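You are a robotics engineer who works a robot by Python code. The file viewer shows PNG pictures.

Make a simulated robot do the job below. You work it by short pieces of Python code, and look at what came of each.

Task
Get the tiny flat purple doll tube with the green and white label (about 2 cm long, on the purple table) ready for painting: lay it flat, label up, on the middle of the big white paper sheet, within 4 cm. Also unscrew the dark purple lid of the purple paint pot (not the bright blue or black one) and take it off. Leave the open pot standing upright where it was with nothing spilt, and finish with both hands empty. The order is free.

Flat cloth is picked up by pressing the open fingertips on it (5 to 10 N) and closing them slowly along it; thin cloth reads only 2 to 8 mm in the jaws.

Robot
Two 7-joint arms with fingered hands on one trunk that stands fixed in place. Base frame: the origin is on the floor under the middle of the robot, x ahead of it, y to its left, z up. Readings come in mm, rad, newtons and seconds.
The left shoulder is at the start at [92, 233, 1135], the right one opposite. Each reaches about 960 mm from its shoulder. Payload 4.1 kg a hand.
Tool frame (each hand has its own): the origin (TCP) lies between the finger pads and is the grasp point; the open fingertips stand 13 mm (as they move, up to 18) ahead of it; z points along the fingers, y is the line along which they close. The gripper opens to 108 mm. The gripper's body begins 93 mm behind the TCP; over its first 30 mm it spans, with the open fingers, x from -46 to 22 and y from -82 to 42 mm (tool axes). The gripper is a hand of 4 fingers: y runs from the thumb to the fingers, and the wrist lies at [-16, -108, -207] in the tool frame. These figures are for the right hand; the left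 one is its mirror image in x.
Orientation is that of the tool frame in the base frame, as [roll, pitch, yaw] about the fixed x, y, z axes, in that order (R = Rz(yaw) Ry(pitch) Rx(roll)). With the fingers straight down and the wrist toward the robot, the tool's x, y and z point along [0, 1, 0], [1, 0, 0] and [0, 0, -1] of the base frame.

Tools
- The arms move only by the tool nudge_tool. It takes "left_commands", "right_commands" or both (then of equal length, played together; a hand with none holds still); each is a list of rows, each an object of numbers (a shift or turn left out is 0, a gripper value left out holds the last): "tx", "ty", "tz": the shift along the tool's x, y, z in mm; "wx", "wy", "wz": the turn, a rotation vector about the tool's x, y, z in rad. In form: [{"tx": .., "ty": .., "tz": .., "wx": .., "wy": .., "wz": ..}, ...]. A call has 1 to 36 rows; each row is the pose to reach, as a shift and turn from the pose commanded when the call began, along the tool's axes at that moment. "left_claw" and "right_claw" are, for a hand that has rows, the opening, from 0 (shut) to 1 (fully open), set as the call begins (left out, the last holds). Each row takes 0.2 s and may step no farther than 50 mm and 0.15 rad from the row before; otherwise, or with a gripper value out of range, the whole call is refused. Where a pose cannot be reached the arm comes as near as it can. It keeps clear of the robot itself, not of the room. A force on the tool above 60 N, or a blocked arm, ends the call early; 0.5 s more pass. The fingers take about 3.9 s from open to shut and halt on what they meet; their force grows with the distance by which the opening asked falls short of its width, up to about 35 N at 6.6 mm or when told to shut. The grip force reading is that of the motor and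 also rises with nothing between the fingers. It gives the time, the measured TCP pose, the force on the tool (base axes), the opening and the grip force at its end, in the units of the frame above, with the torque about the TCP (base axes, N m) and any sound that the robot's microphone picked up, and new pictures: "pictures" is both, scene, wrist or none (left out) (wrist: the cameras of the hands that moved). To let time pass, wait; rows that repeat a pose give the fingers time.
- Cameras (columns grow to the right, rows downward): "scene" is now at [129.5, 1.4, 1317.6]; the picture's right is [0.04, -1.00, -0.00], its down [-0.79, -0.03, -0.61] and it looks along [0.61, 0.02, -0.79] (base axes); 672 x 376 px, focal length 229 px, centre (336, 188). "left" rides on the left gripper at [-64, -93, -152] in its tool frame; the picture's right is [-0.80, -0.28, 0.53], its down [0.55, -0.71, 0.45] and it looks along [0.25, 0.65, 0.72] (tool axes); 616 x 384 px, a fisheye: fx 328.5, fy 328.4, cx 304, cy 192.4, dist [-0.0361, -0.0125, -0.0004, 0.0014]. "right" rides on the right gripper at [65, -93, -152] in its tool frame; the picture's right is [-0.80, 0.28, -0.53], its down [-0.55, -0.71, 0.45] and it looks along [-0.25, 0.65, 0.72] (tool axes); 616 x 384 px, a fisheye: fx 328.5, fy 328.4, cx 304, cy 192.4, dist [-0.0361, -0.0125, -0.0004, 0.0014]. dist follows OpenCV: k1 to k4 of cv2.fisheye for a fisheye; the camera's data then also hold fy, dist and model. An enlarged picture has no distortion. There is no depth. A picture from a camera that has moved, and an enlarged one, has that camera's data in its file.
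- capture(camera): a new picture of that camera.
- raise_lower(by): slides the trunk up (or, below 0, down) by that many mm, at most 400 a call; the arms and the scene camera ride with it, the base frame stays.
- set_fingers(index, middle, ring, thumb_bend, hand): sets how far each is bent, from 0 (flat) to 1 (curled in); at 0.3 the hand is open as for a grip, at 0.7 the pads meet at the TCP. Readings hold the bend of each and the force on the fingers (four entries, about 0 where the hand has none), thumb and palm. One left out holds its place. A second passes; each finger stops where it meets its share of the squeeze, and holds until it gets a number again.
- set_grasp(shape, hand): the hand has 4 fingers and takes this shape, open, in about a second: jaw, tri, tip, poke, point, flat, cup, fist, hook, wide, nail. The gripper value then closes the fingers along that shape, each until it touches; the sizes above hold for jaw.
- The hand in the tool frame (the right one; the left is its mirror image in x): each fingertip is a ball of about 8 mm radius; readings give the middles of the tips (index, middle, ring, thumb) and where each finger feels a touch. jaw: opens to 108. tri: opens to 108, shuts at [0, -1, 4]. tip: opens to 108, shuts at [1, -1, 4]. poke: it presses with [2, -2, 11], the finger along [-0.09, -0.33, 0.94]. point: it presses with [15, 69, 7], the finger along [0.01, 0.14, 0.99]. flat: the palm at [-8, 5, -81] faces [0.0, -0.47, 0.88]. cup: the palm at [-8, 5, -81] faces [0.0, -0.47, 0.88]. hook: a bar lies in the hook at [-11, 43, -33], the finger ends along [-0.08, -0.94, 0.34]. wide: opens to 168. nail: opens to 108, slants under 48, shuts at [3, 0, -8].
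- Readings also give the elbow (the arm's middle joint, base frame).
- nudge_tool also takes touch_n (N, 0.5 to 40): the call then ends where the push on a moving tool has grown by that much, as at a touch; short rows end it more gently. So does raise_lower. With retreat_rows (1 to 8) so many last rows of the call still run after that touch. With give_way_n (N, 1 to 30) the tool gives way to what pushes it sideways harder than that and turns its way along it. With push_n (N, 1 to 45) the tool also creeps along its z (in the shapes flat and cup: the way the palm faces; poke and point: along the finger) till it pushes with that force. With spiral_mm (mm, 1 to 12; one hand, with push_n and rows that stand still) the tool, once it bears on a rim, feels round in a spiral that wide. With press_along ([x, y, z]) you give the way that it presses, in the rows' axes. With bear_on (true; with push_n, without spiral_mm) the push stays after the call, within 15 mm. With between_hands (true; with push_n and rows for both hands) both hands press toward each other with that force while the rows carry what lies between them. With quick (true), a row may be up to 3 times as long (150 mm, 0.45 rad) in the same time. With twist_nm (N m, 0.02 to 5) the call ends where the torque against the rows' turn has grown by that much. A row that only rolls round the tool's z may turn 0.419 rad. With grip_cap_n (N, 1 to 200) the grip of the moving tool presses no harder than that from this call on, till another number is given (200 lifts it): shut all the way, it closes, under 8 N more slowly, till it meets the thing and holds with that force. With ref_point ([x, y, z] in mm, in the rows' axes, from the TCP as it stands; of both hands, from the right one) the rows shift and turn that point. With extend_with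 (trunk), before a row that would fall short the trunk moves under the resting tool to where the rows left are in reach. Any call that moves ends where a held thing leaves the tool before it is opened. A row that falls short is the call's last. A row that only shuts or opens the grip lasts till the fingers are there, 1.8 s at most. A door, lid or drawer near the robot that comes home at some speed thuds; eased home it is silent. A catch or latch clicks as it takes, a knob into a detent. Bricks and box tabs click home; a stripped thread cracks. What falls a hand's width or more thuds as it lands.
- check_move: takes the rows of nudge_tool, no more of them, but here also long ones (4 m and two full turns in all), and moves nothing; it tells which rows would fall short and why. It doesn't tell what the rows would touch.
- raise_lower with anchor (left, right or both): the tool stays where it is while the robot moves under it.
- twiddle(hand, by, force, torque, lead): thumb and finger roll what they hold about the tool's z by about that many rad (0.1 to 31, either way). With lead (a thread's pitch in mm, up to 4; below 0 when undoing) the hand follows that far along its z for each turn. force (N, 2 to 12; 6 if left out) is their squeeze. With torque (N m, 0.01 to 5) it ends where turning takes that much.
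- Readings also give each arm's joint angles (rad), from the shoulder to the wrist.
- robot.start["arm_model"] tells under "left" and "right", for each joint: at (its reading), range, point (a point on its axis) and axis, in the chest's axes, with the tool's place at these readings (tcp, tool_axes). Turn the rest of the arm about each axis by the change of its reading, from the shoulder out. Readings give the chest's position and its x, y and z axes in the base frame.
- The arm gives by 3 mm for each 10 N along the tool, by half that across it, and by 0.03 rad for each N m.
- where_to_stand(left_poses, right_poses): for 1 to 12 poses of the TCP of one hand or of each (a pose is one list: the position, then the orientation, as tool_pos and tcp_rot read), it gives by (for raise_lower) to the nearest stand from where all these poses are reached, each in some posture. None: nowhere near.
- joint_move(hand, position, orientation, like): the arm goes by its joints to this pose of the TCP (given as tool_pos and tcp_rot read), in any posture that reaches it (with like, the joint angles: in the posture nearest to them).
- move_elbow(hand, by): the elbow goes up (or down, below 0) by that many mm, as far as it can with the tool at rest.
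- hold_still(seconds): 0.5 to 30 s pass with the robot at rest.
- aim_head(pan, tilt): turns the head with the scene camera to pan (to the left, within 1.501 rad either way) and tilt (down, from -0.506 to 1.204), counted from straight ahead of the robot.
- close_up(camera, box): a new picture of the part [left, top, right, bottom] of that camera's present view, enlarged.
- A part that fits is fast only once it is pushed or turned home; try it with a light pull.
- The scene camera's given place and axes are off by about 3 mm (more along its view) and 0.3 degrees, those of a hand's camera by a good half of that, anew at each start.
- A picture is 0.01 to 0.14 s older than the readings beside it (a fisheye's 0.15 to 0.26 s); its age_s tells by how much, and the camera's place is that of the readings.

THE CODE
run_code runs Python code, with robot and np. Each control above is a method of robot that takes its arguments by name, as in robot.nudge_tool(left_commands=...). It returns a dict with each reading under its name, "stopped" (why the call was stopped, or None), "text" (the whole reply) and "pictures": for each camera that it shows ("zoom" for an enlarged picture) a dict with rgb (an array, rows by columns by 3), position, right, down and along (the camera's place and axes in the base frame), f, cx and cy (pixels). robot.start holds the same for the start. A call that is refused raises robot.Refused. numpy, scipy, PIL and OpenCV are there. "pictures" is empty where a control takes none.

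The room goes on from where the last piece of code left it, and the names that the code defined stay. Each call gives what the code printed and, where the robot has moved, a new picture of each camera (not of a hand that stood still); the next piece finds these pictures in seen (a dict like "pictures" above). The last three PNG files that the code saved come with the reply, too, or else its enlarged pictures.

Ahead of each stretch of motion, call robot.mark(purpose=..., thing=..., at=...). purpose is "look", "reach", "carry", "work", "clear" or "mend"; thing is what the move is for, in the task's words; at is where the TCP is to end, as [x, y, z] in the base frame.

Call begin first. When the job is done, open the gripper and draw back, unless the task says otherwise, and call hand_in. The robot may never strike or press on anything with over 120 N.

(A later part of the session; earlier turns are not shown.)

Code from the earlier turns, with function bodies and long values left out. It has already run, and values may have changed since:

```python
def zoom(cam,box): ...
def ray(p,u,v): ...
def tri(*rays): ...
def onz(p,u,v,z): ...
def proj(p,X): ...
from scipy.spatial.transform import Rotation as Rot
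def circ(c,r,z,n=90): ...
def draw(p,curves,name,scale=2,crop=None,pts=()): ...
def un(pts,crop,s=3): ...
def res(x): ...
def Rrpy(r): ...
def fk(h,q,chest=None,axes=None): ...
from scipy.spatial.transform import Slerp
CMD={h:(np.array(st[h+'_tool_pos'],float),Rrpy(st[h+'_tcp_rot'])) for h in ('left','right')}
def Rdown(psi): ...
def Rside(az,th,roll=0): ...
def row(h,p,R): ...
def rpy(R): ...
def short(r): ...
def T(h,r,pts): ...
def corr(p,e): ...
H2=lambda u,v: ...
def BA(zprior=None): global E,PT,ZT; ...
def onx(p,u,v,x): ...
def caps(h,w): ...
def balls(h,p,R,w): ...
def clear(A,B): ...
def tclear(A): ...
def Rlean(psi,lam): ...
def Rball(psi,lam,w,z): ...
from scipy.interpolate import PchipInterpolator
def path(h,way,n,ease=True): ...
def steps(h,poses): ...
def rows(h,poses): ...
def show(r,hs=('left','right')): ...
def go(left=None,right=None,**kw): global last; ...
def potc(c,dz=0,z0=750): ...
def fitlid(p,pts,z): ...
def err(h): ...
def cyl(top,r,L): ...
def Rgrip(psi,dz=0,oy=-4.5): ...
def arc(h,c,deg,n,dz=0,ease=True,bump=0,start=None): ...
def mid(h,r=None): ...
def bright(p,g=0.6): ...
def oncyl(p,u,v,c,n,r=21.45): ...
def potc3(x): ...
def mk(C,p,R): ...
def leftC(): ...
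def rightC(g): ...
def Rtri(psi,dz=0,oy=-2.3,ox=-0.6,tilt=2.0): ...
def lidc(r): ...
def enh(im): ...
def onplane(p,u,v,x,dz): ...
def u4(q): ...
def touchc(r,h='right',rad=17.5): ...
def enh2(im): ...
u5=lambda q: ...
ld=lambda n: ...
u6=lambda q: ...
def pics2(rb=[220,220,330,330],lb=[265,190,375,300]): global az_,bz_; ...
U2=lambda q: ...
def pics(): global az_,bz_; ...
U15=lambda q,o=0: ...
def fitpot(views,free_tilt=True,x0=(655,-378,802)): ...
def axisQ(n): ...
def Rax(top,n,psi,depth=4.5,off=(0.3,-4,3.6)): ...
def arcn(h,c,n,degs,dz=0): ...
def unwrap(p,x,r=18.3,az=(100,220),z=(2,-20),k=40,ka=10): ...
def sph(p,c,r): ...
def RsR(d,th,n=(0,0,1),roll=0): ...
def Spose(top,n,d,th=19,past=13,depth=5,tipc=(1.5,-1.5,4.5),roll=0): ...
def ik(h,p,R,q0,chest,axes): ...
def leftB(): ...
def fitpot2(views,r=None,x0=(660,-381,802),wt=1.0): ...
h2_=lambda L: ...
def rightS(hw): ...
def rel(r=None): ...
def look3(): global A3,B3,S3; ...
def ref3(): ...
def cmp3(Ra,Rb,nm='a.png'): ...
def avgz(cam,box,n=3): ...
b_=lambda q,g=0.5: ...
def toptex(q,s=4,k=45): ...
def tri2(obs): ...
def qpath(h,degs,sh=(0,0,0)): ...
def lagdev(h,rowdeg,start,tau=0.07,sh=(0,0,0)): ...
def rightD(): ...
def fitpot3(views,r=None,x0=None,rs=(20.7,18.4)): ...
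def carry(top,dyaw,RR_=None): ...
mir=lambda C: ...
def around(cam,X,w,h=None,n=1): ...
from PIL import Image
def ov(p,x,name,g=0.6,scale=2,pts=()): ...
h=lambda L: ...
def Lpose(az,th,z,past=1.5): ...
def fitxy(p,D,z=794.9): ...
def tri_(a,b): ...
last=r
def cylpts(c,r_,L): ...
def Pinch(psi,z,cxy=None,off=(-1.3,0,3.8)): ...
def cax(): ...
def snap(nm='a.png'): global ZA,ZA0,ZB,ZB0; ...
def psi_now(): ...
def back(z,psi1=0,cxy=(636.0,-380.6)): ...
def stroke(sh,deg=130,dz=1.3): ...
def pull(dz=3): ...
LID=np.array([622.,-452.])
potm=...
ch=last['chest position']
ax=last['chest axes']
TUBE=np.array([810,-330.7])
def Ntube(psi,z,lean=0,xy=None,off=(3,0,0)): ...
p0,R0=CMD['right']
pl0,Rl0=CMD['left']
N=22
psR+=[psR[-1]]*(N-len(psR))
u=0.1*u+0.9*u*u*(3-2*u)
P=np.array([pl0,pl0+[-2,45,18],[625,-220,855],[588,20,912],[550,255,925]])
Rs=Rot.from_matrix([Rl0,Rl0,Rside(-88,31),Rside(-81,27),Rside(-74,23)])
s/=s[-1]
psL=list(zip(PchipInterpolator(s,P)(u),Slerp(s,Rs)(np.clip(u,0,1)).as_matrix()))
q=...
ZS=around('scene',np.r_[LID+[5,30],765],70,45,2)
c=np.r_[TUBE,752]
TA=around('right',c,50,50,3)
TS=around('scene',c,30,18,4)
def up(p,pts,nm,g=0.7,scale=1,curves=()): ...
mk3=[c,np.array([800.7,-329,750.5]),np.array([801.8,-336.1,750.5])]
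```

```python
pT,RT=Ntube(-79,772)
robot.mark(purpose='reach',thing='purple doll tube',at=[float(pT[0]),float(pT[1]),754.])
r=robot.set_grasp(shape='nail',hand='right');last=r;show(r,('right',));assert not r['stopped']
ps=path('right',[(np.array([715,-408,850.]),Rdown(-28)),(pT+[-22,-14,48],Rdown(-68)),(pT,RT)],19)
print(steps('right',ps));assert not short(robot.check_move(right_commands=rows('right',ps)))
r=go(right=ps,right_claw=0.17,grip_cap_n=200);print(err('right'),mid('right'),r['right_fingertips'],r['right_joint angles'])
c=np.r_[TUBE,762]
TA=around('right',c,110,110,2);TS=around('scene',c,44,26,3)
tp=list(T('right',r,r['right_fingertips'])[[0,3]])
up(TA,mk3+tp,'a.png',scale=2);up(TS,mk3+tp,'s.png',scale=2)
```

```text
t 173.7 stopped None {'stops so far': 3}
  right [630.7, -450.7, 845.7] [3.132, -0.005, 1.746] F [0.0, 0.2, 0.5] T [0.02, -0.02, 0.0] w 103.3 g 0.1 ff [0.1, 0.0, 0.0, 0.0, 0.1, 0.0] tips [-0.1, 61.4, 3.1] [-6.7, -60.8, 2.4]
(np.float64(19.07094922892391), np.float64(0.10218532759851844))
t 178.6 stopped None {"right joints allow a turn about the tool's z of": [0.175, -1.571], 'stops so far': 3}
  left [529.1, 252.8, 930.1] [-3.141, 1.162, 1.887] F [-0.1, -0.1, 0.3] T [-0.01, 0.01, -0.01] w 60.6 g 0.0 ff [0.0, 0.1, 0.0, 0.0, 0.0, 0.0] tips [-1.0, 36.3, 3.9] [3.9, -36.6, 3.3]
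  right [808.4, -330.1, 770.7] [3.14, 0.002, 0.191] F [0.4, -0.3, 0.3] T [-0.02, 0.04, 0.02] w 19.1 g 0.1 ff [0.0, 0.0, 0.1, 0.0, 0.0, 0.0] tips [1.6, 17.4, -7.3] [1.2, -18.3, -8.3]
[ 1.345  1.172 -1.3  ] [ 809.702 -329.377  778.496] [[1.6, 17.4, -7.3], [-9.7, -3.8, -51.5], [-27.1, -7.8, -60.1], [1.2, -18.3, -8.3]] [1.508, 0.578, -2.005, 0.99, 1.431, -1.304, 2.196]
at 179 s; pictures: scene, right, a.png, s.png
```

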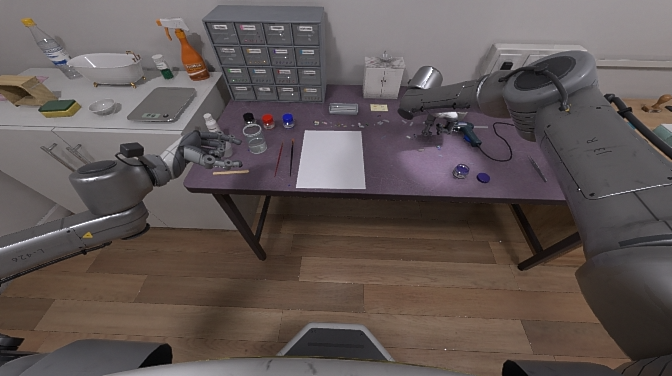

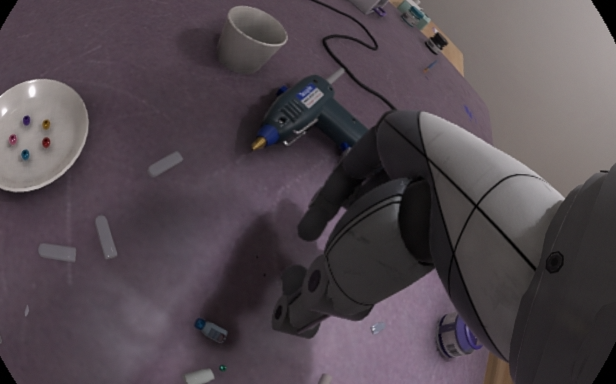

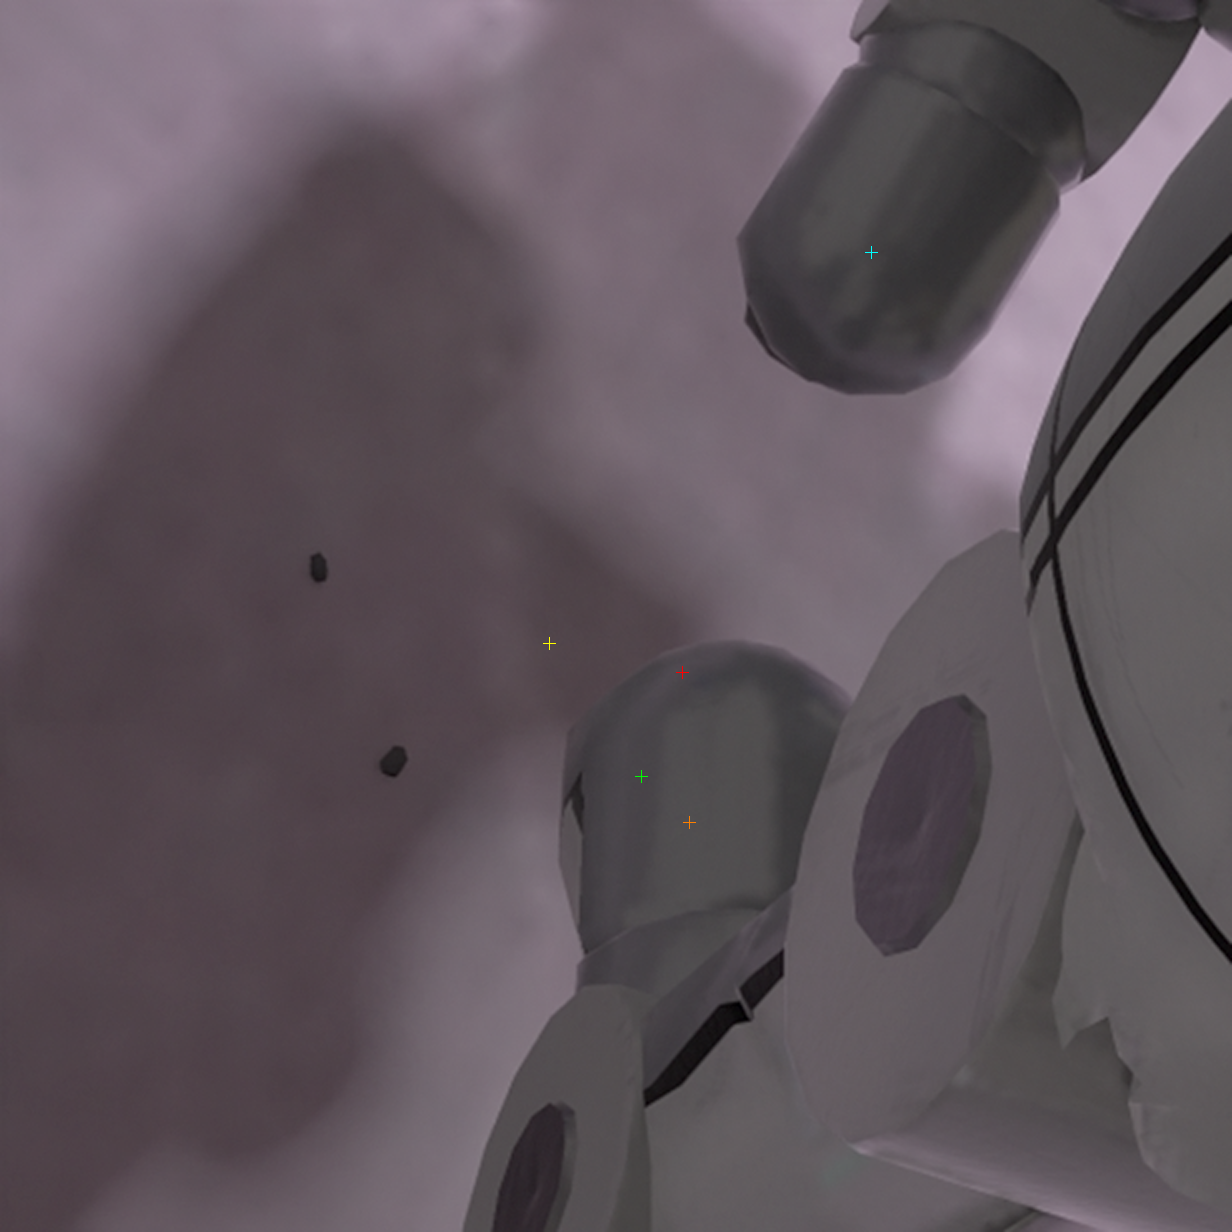

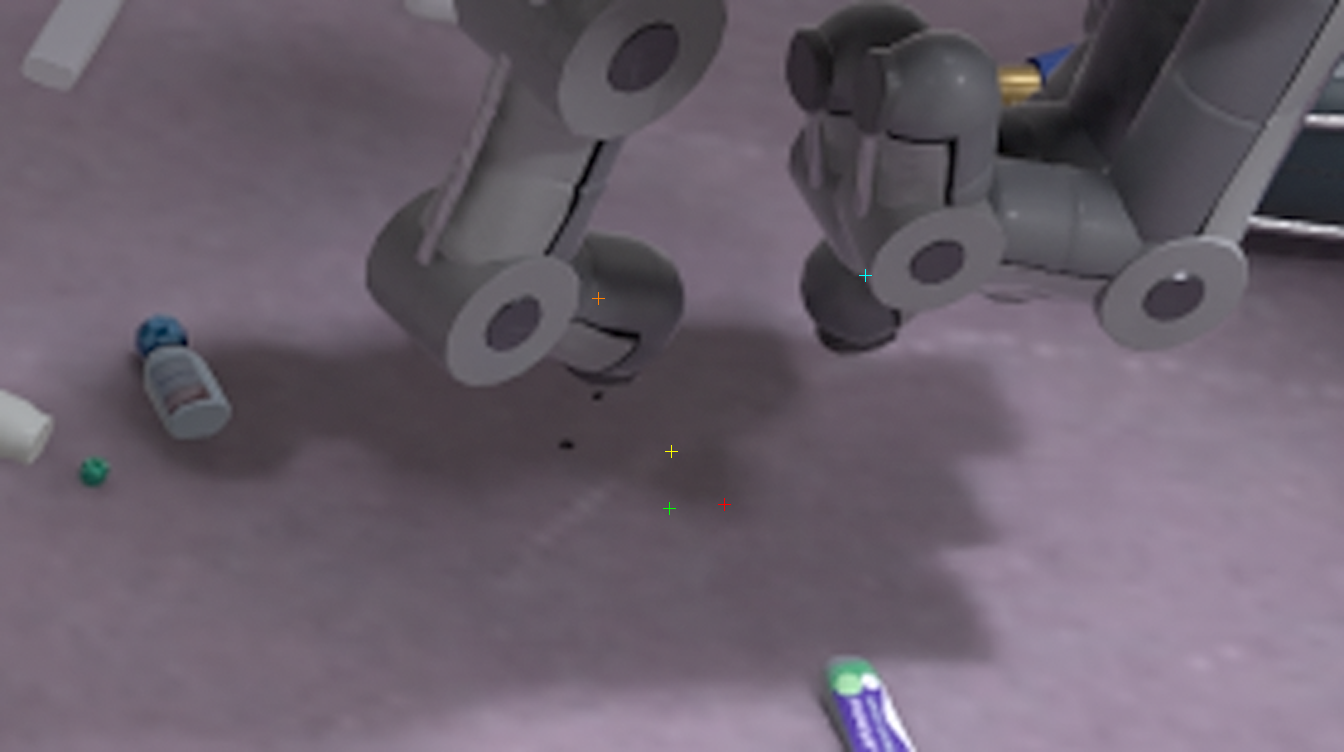

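```python
print(r['text'][-600:])
o,d_=ray(TS,436,360);X=o+d_*(752-o[2])/d_[2];print(X)
TS=around('scene',X,30,18,4);up(TS,[X],'s.png',scale=2)
W=around('scene',X+[0,20,0],130,76,2);up(W,[X],'w.png',scale=2)
TL=around('left',X,40,40,3);up(TL,[X],'l.png',scale=1)
```

```text
ce: 0.1
right_shape: nail
right_bend: [0.71, 0.93, 0.95, 0.3]
right_finger forces: [0.0, 0.0, 0.1, 0.0, 0.0, 0.0]
right_fingertips: [[1.6, 17.4, -7.3], [-9.7, -3.8, -51.5], [-27.1, -7.8, -60.1], [1.2, -18.3, -8.3]]
right_joint angles: [1.508, 0.578, -2.005, 0.99, 1.431, -1.304, 2.196]
right_elbow: [466.0, -319.1, 1117.7]
right joints allow a turn about the tool's z of: [0.175, -1.571]
trunk travel left (down, up): [-618.0, 322.0]
chest position: [5.2, 0.9, 1110.3]
chest axes: [[1.0, 0.0001, -0.0039], [-0.0001, 1.0, -0.0011], [0.0039, 0.0011, 1.0]]
head pan, tilt: [0.038, 0.909]
stops so far: 3
[ 759.99 -344.52  752.  ]
at 179 s; pictures: s.png, w.png, l.png
```

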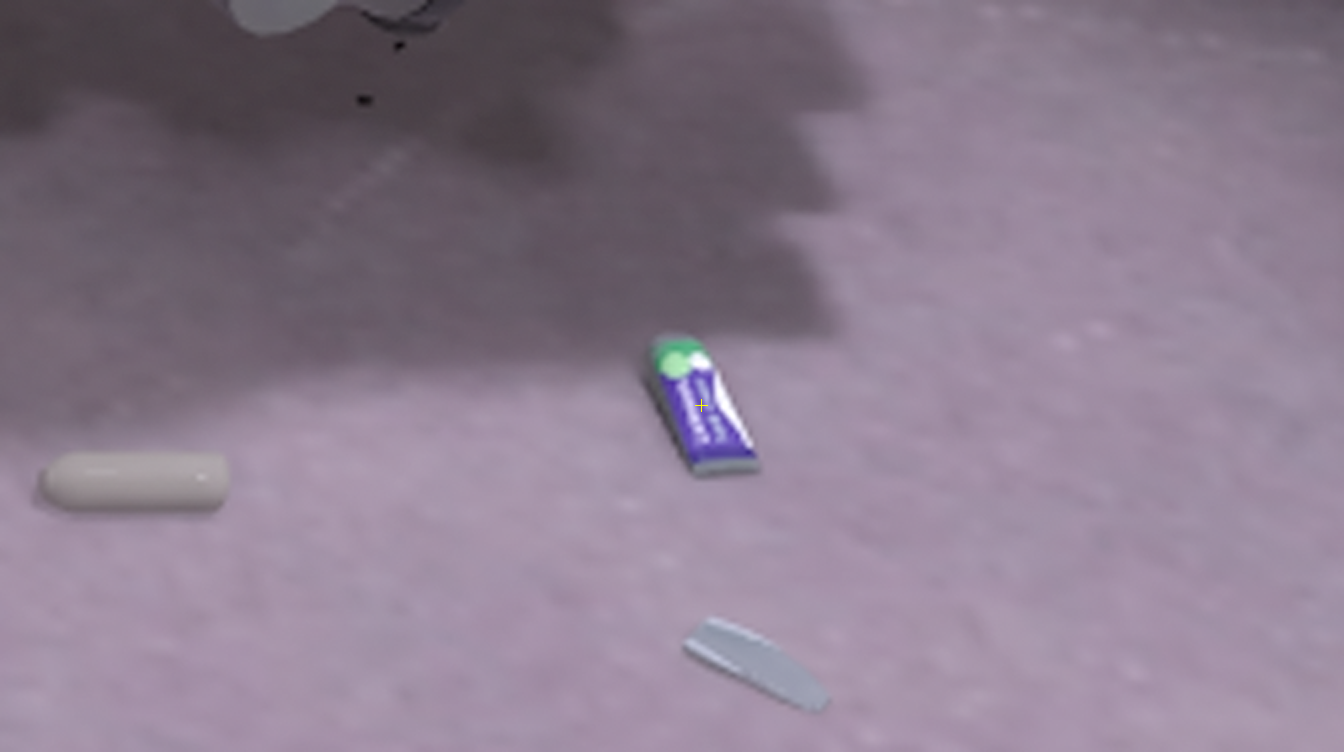

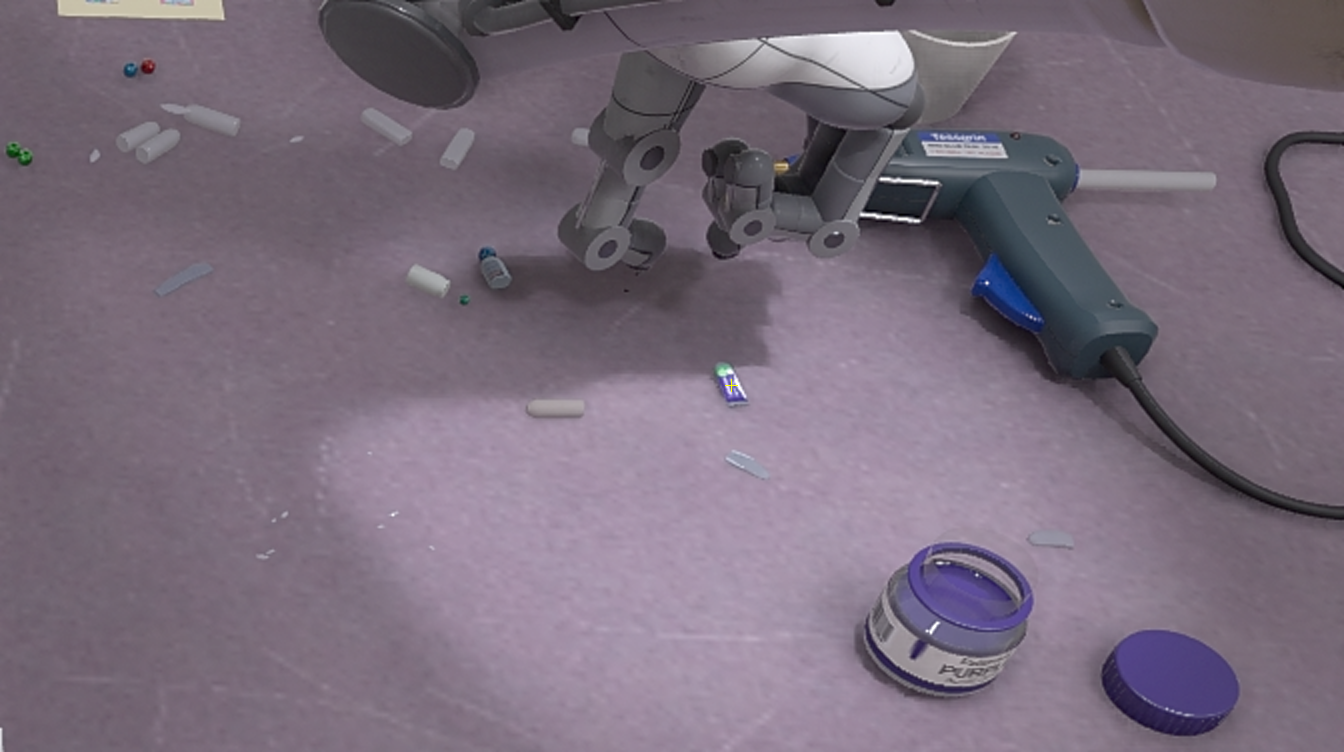

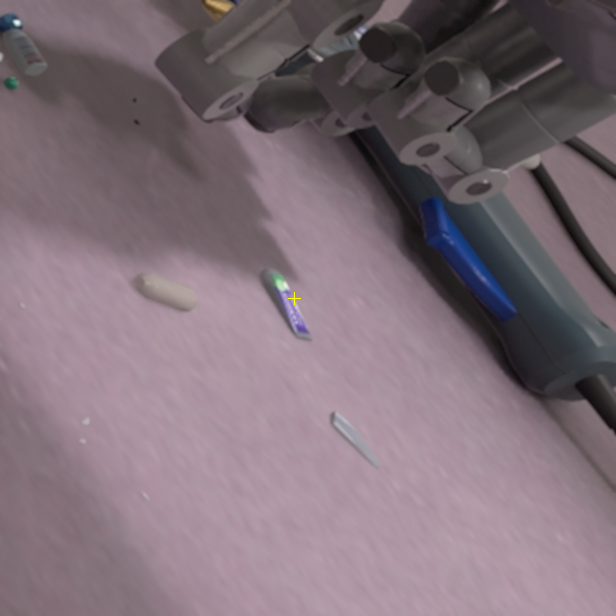

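```python
def oz(p,u,v,z,sc=2):
    o,d_=ray(p,(u+.5)/sc-.5,(v+.5)/sc-.5);return o+d_*(z-o[2])/d_[2]
A_=oz(TS,694,472,750.7);B_=oz(TS,760,468,750.7);C_=oz(TS,651,350,753);D_=oz(TS,700,347,753);E_=oz(TS,672,335,753)
print(A_,B_,C_,D_,E_)
a_=(C_+D_)/2-(A_+B_)/2;print(np.degrees(np.arctan2(a_[1],a_[0])),np.linalg.norm(a_))
print('stick end',oz(TS,228,483,753.5),oz(TS,42,483,753.5))
print('shard',oz(TS,690,640,750),oz(TS,828,700,750))
```

```text
[ 750.439 -341.885  750.7  ] [ 751.396 -349.372  750.7  ] [ 767.762 -340.343  753.   ] [ 768.494 -345.962  753.   ] [ 770.37  -343.283  753.   ]
8.188528176228475 17.539447436792056
stick end [ 743.417 -288.336  753.5  ] [ 742.56  -267.821  753.5  ]
shard [ 724.37  -335.602  750.   ] [ 715.67  -348.357  750.   ]
at 179 s; pictures: none, as the robot has not moved
```

```python
TUBE=np.array([761.3,-344.3])
pT,RT=Ntube(-82,762,off=(2.2,0.3,0));e=err('right')
ps=path('right',[(pT-e*[0.3,0.6,1]+[14,4,8],Rdown(-81.3)),(pT-e*[0.3,0.6,1],RT)],7)
assert not short(robot.check_move(right_commands=rows('right',ps)))
robot.mark(purpose='reach',thing='purple doll tube',at=[float(pT[0]),float(pT[1]),753.])
r=go(right=ps);print(err('right'),mid('right'),r['right_fingertips'],T('right',r,[2.2,0.3,0]))
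def look(c=None,z=756):
    global TA,TS
    c=np.r_[TUBE,z] if c is None else c
    TA=around('right',c,100,100,2);TS=around('scene',c,36,20,3)
    tp=list(T('right',last,last['right_fingertips'])[[0,3]]);g=T('right',last,[2.2,0.3,0])[0];g[2]=752
    up(TA,[np.r_[TUBE,752],g]+tp,'a.png',scale=2,g=0.55);up(TS,[np.r_[TUBE,752],g]+tp,'s.png',scale=2,g=0.55)
look()
```

```text
t 180.3 stopped None {"right joints allow a turn about the tool's z of": [0.524, -2.793], 'stops so far': 3}
  left [529.2, 252.9, 930.1] [-3.141, 1.162, 1.887] F [-0.4, -0.3, 0.7] T [0.0, 0.01, -0.02] w 60.6 g 0.1 ff [0.0, 0.0, 0.0, 0.0, 0.0, 0.1] tips [-1.0, 36.3, 3.9] [3.9, -36.6, 3.3]
  right [759.6, -344.9, 760.4] [3.139, 0.006, 0.143] F [-0.2, 0.1, 0.1] T [0.0, -0.01, -0.01] w 19.1 g 0.2 ff [0.0, 0.0, 0.0, 0.1, 0.0, 0.0] tips [1.6, 17.4, -7.3] [1.2, -18.3, -8.3]
[ 0.924  0.113 -2.9  ] [ 760.965 -344.228  768.19 ] [[1.6, 17.4, -7.3], [-9.7, -3.8, -51.5], [-27.1, -7.8, -60.1], [1.2, -18.3, -8.3]] [[ 761.82  -344.883  760.388]]
at 180 s; pictures: scene, right, a.png, s.png
```

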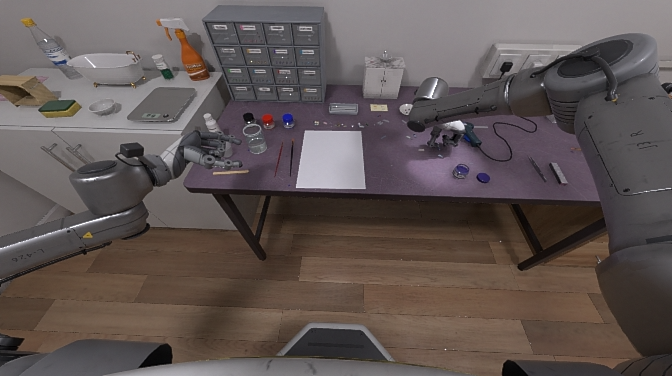

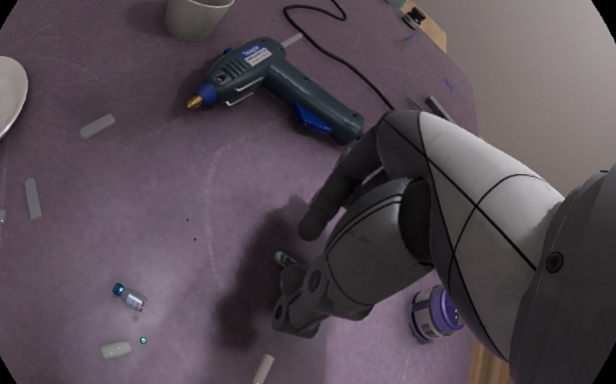

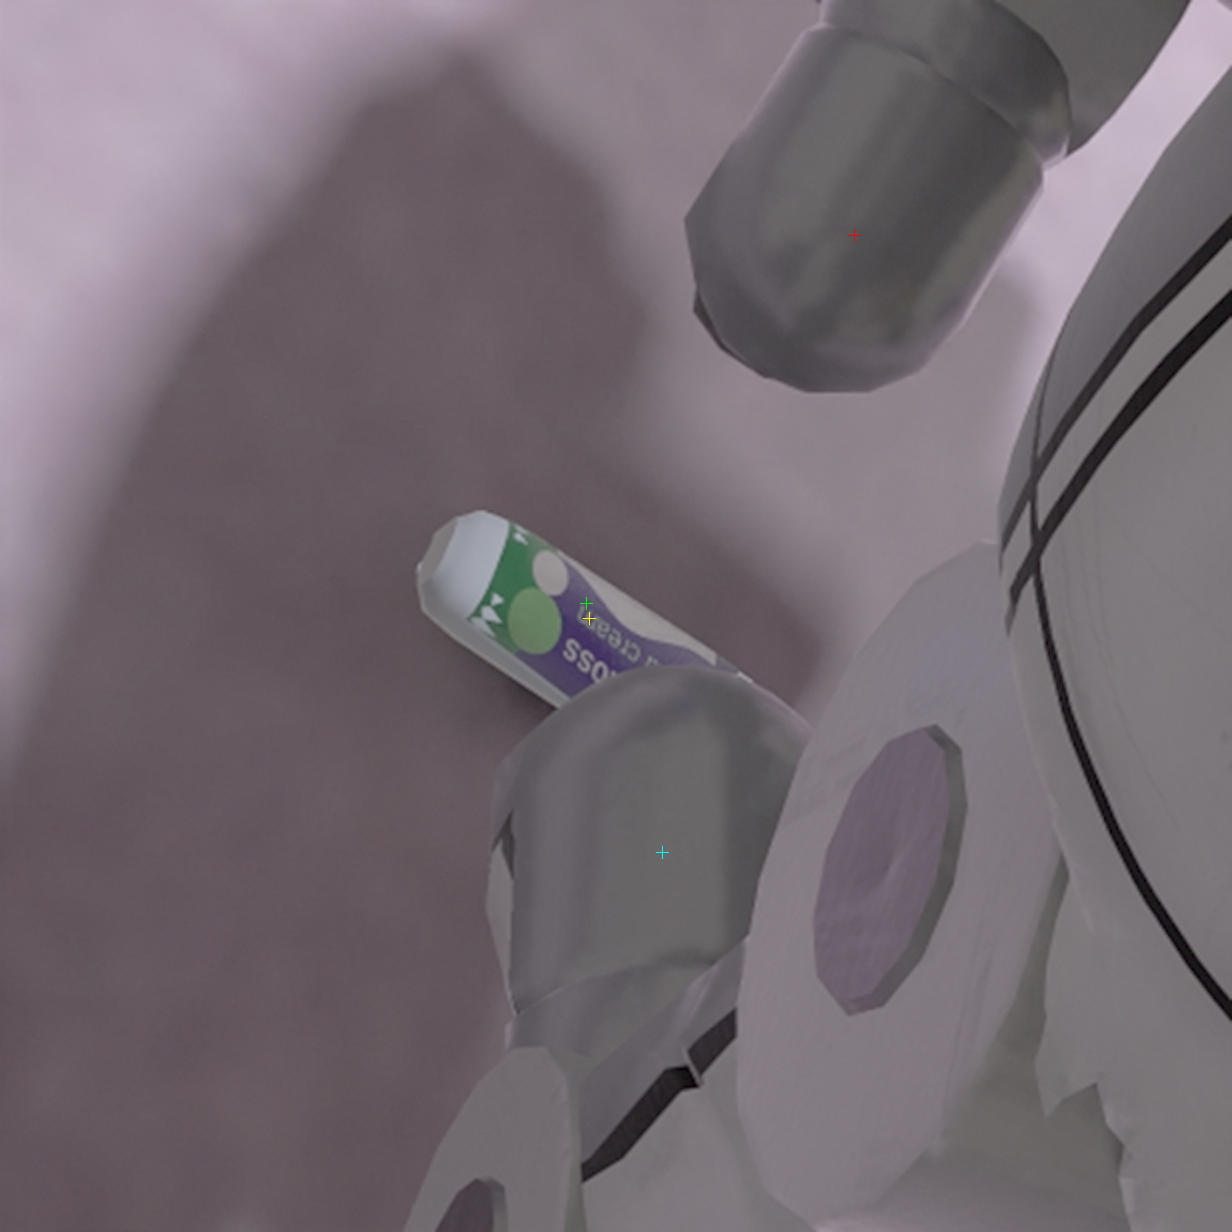

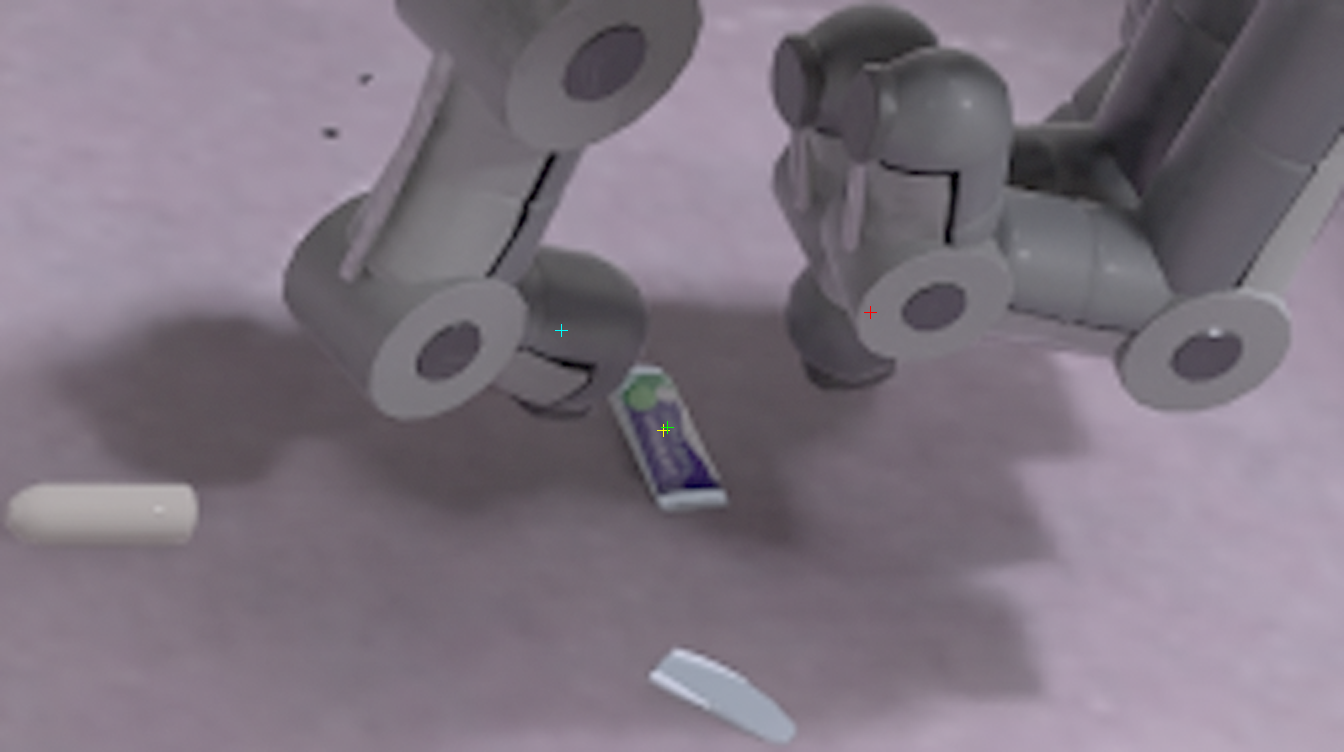

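```python
p0,R0=CMD['right']
ps=[(p0+np.array([-0.3,0.7,0])*min(1,k/2)-[0,0,dz],R0) for k,dz in enumerate((3,5.5,6.5,6.5,6.5,6.5,6.5),1)]
r=go(right=ps,push_n=3);print(err('right'),mid('right'),r['right_fingertips'],T('right',r,[2.2,0.3,0]))
look()
```

```text
t 181.9 stopped None {'left_mean force': [0.23, -0.06, -0.08], 'right_mean force': [0.15, -0.45, 1.96], 'right_touch': [[5.8, 13.8, 0.5], None, None, None], "right joints allow a turn about the tool's z of": [0.524, -2.793], 'stops so far': 3}
  left [529.0, 253.0, 930.1] [-3.141, 1.162, 1.887] F [0.4, 0.5, 0.6] T [-0.01, 0.03, 0.02] w 60.6 g 0.1 ff [0.0, 0.0, 0.1, 0.0, 0.0, 0.1] tips [-1.0, 36.3, 3.9] [3.9, -36.6, 3.3]
  right [759.6, -345.4, 751.1] [3.137, 0.004, 0.143] F [0.4, -1.3, 4.0] T [-0.08, -0.02, -0.03] w 18.7 g 0.0 ff [3.8, 0.0, 0.0, 0.0, 0.0, 0.0] tips [1.5, 17.5, -8.3] [1.2, -18.3, -8.3]
[0. 0. 0.] [ 760.907 -344.769  759.393] [[1.5, 17.5, -8.3], [-9.7, -3.8, -51.5], [-27.1, -7.8, -60.1], [1.2, -18.3, -8.3]] [[ 761.82  -345.383  751.093]]
at 182 s; pictures: scene, right, a.png, s.png
```

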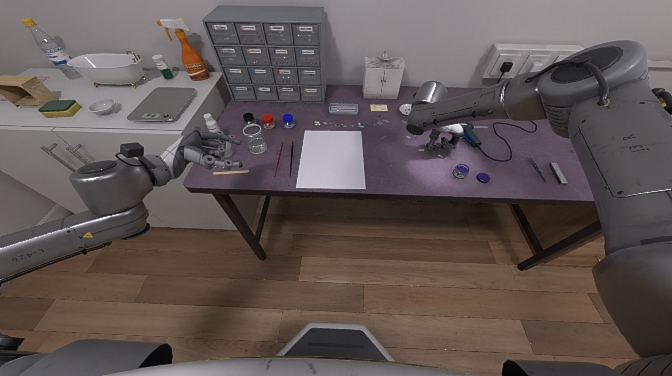

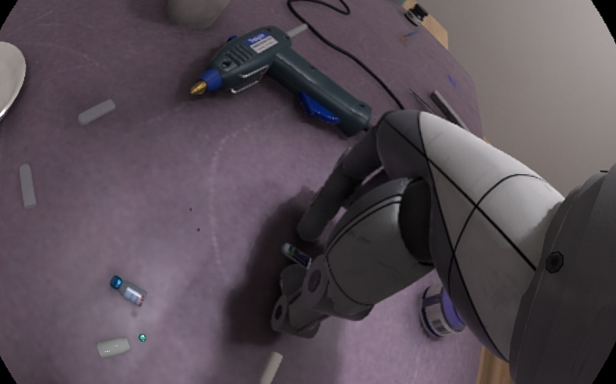

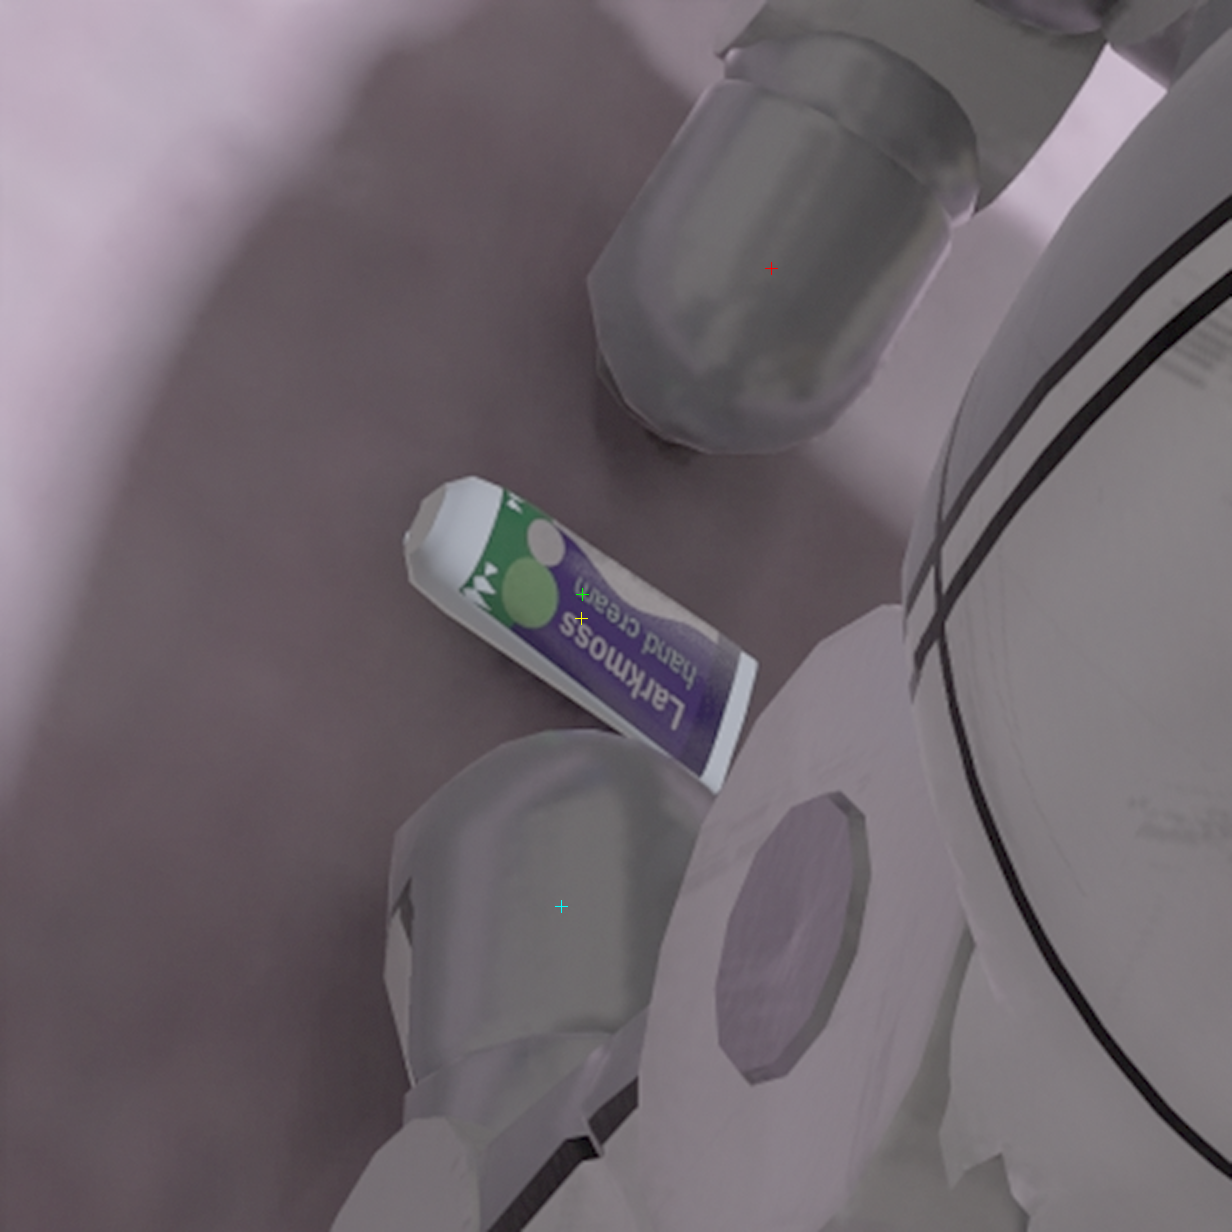

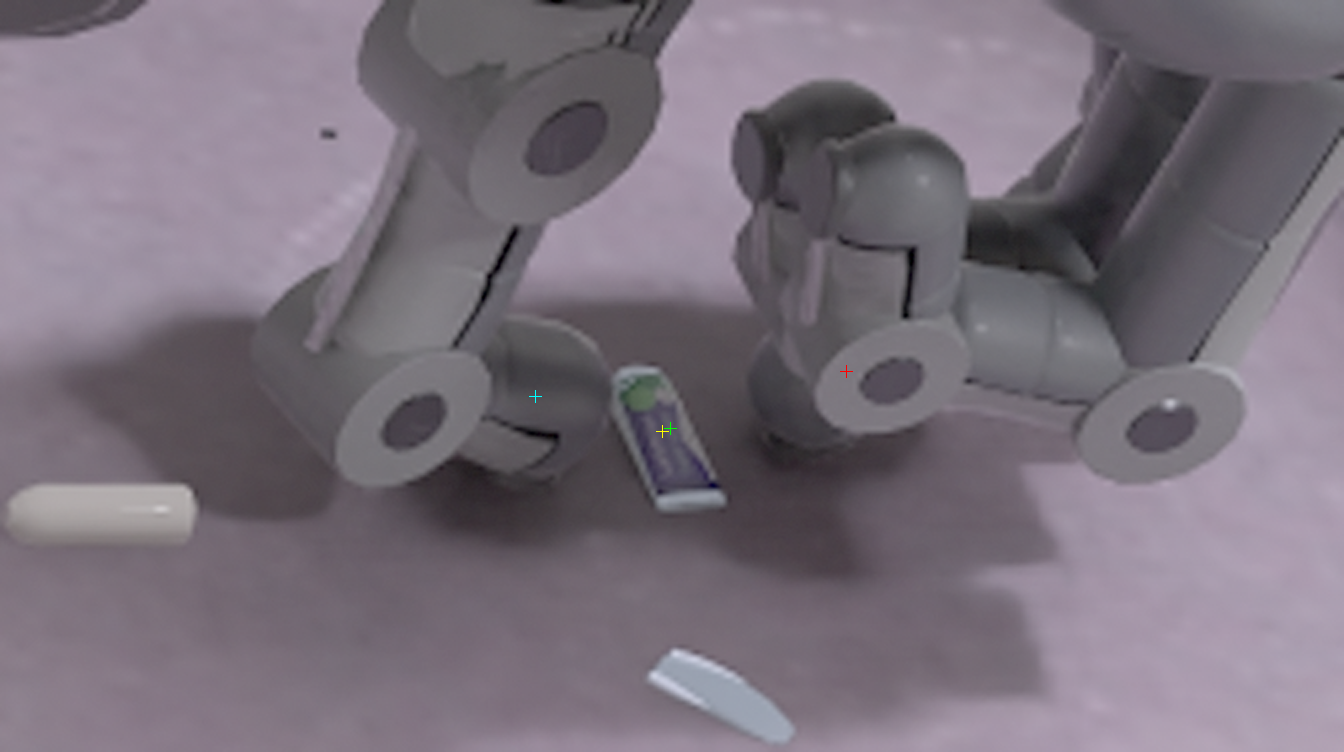

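```python
r=go(right=[CMD['right']]*6,right_claw=0,grip_cap_n=5,push_n=3);print(err('right'),mid('right'),r['right_fingertips'],T('right',r,[2.2,0.3,0]))
look()
```

```text
t 184.0 stopped None {'left_mean force': [-0.19, -0.13, 0.01], 'right_mean force': [-0.15, -0.44, 3.34], 'right_touch': [[1.2, 4.2, -0.1], None, None, [-1.9, -2.7, -0.9]], "right joints allow a turn about the tool's z of": [0.524, -2.793], 'stops so far': 3}
  left [529.0, 253.0, 930.1] [-3.141, 1.162, 1.887] F [0.7, 0.6, -0.6] T [-0.02, -0.01, 0.0] w 60.6 g 0.0 ff [0.0, 0.0, 0.0, 0.0, 0.0, 0.0] tips [-1.0, 36.3, 3.9] [3.9, -36.6, 3.3]
  right [759.4, -345.1, 751.1] [3.139, 0.006, 0.143] F [-0.1, -0.2, 3.2] T [-0.04, 0.0, -0.02] w 0.0 g 5.0 ff [6.7, 0.1, 0.0, 0.0, 4.9, 0.0] tips [1.8, 8.0, -7.2] [2.7, -8.6, -7.3]
[0. 0. 0.] [ 761.625 -344.458  758.336] [[1.8, 8.0, -7.2], [-9.0, -4.2, -59.8], [-26.8, -5.8, -68.6], [2.7, -8.6, -7.3]] [[ 761.62  -345.083  751.088]]
at 184 s; pictures: scene, right, a.png, s.png
```

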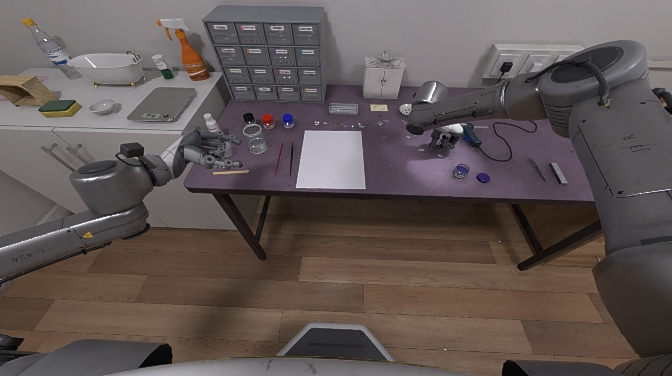

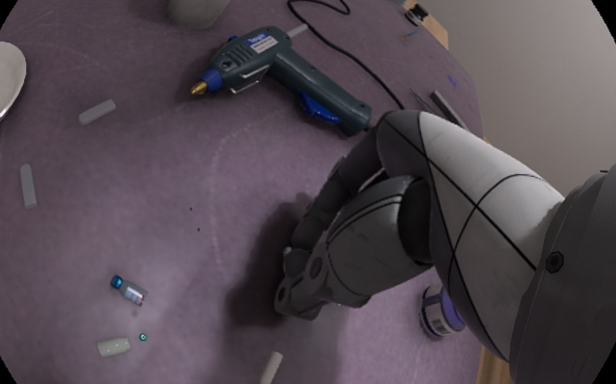

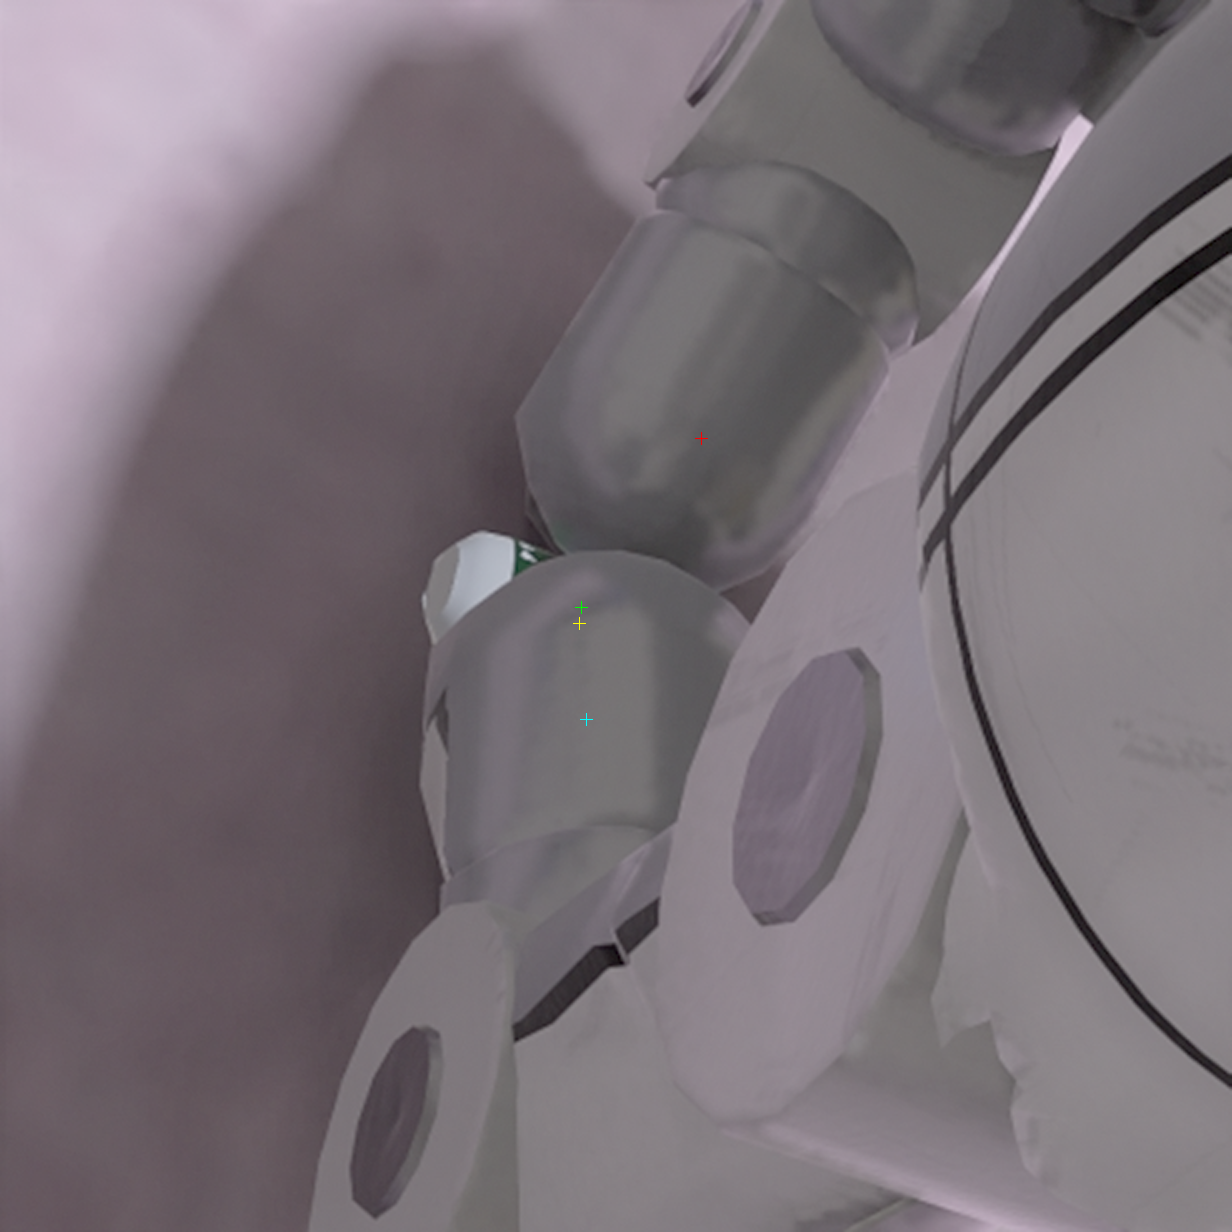

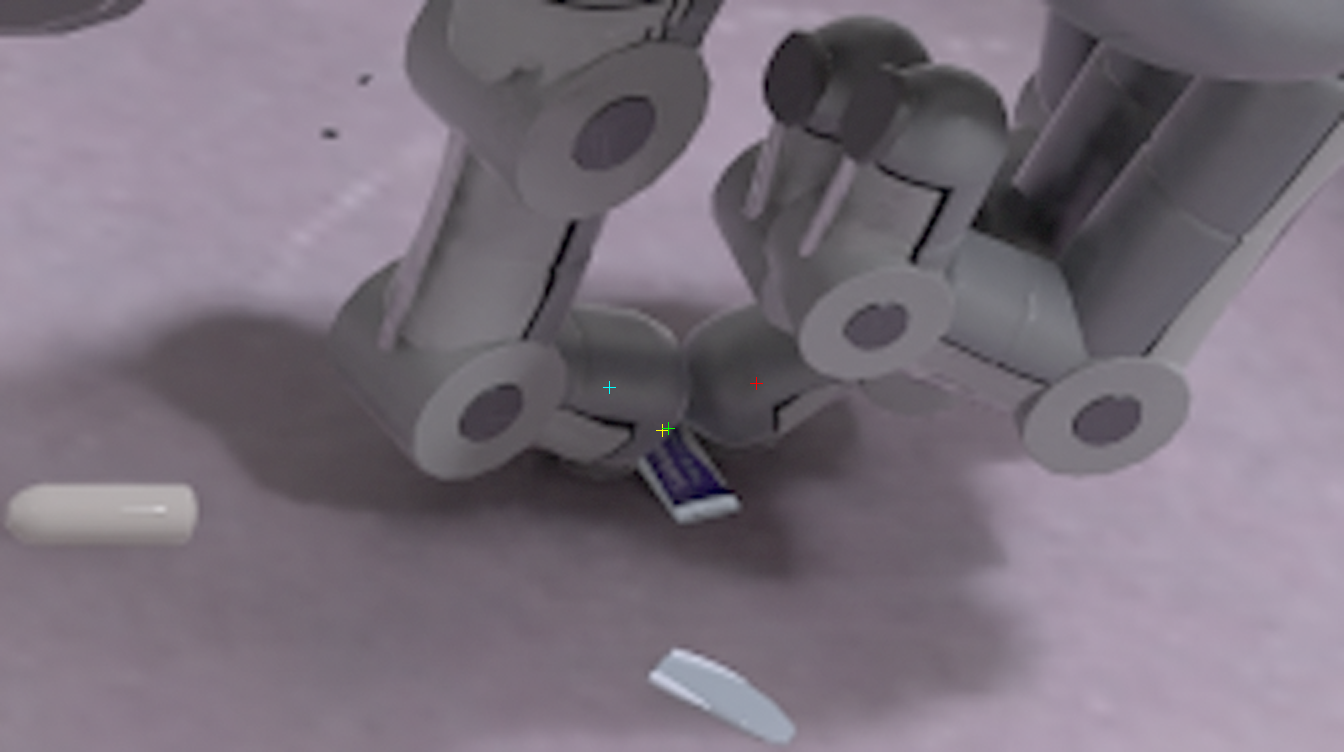

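```python
p0,R0=CMD['right']
robot.mark(purpose='carry',thing='purple doll tube',at=[703.,35.,752.])
r=go(right=[(p0+[0,0,dz],R0) for dz in (6,14,22)]);print(err('right'),mid('right'),r['right_fingertips'])
look(z=764)
TL=around('left',np.r_[TUBE,765],40,40,3);up(TL,[],'l.png',scale=2,g=0.55)
```

```text
t 185.0 stopped None {'right_touch': [[-1.6, 5.2, 0.5], None, None, [-3.0, -2.1, -1.0]], "right joints allow a turn about the tool's z of": [0.698, -2.793], 'stops so far': 3}
  left [529.1, 252.9, 930.1] [-3.137, 1.162, 1.891] F [0.5, 0.4, -0.3] T [-0.01, -0.03, 0.01] w 60.6 g 0.1 ff [0.0, 0.1, 0.0, 0.1, 0.1, 0.0] tips [-1.0, 36.3, 3.9] [3.9, -36.6, 3.3]
  right [759.8, -344.1, 772.1] [3.141, 0.006, 0.143] F [-1.0, 0.4, 0.1] T [0.02, 0.0, 0.03] w 0.0 g 5.3 ff [4.3, 0.1, 0.0, 0.0, 4.4, 0.0] tips [3.0, 9.2, -7.0] [2.7, -8.6, -7.3]
[ 0.4  1.  -1. ] [ 762.705 -343.98   779.233] [[3.0, 9.2, -7.0], [-9.4, -3.0, -60.6], [-27.2, -5.5, -68.8], [2.7, -8.6, -7.3]]
at 185 s; pictures: scene, right, a.png, s.png, l.png
```

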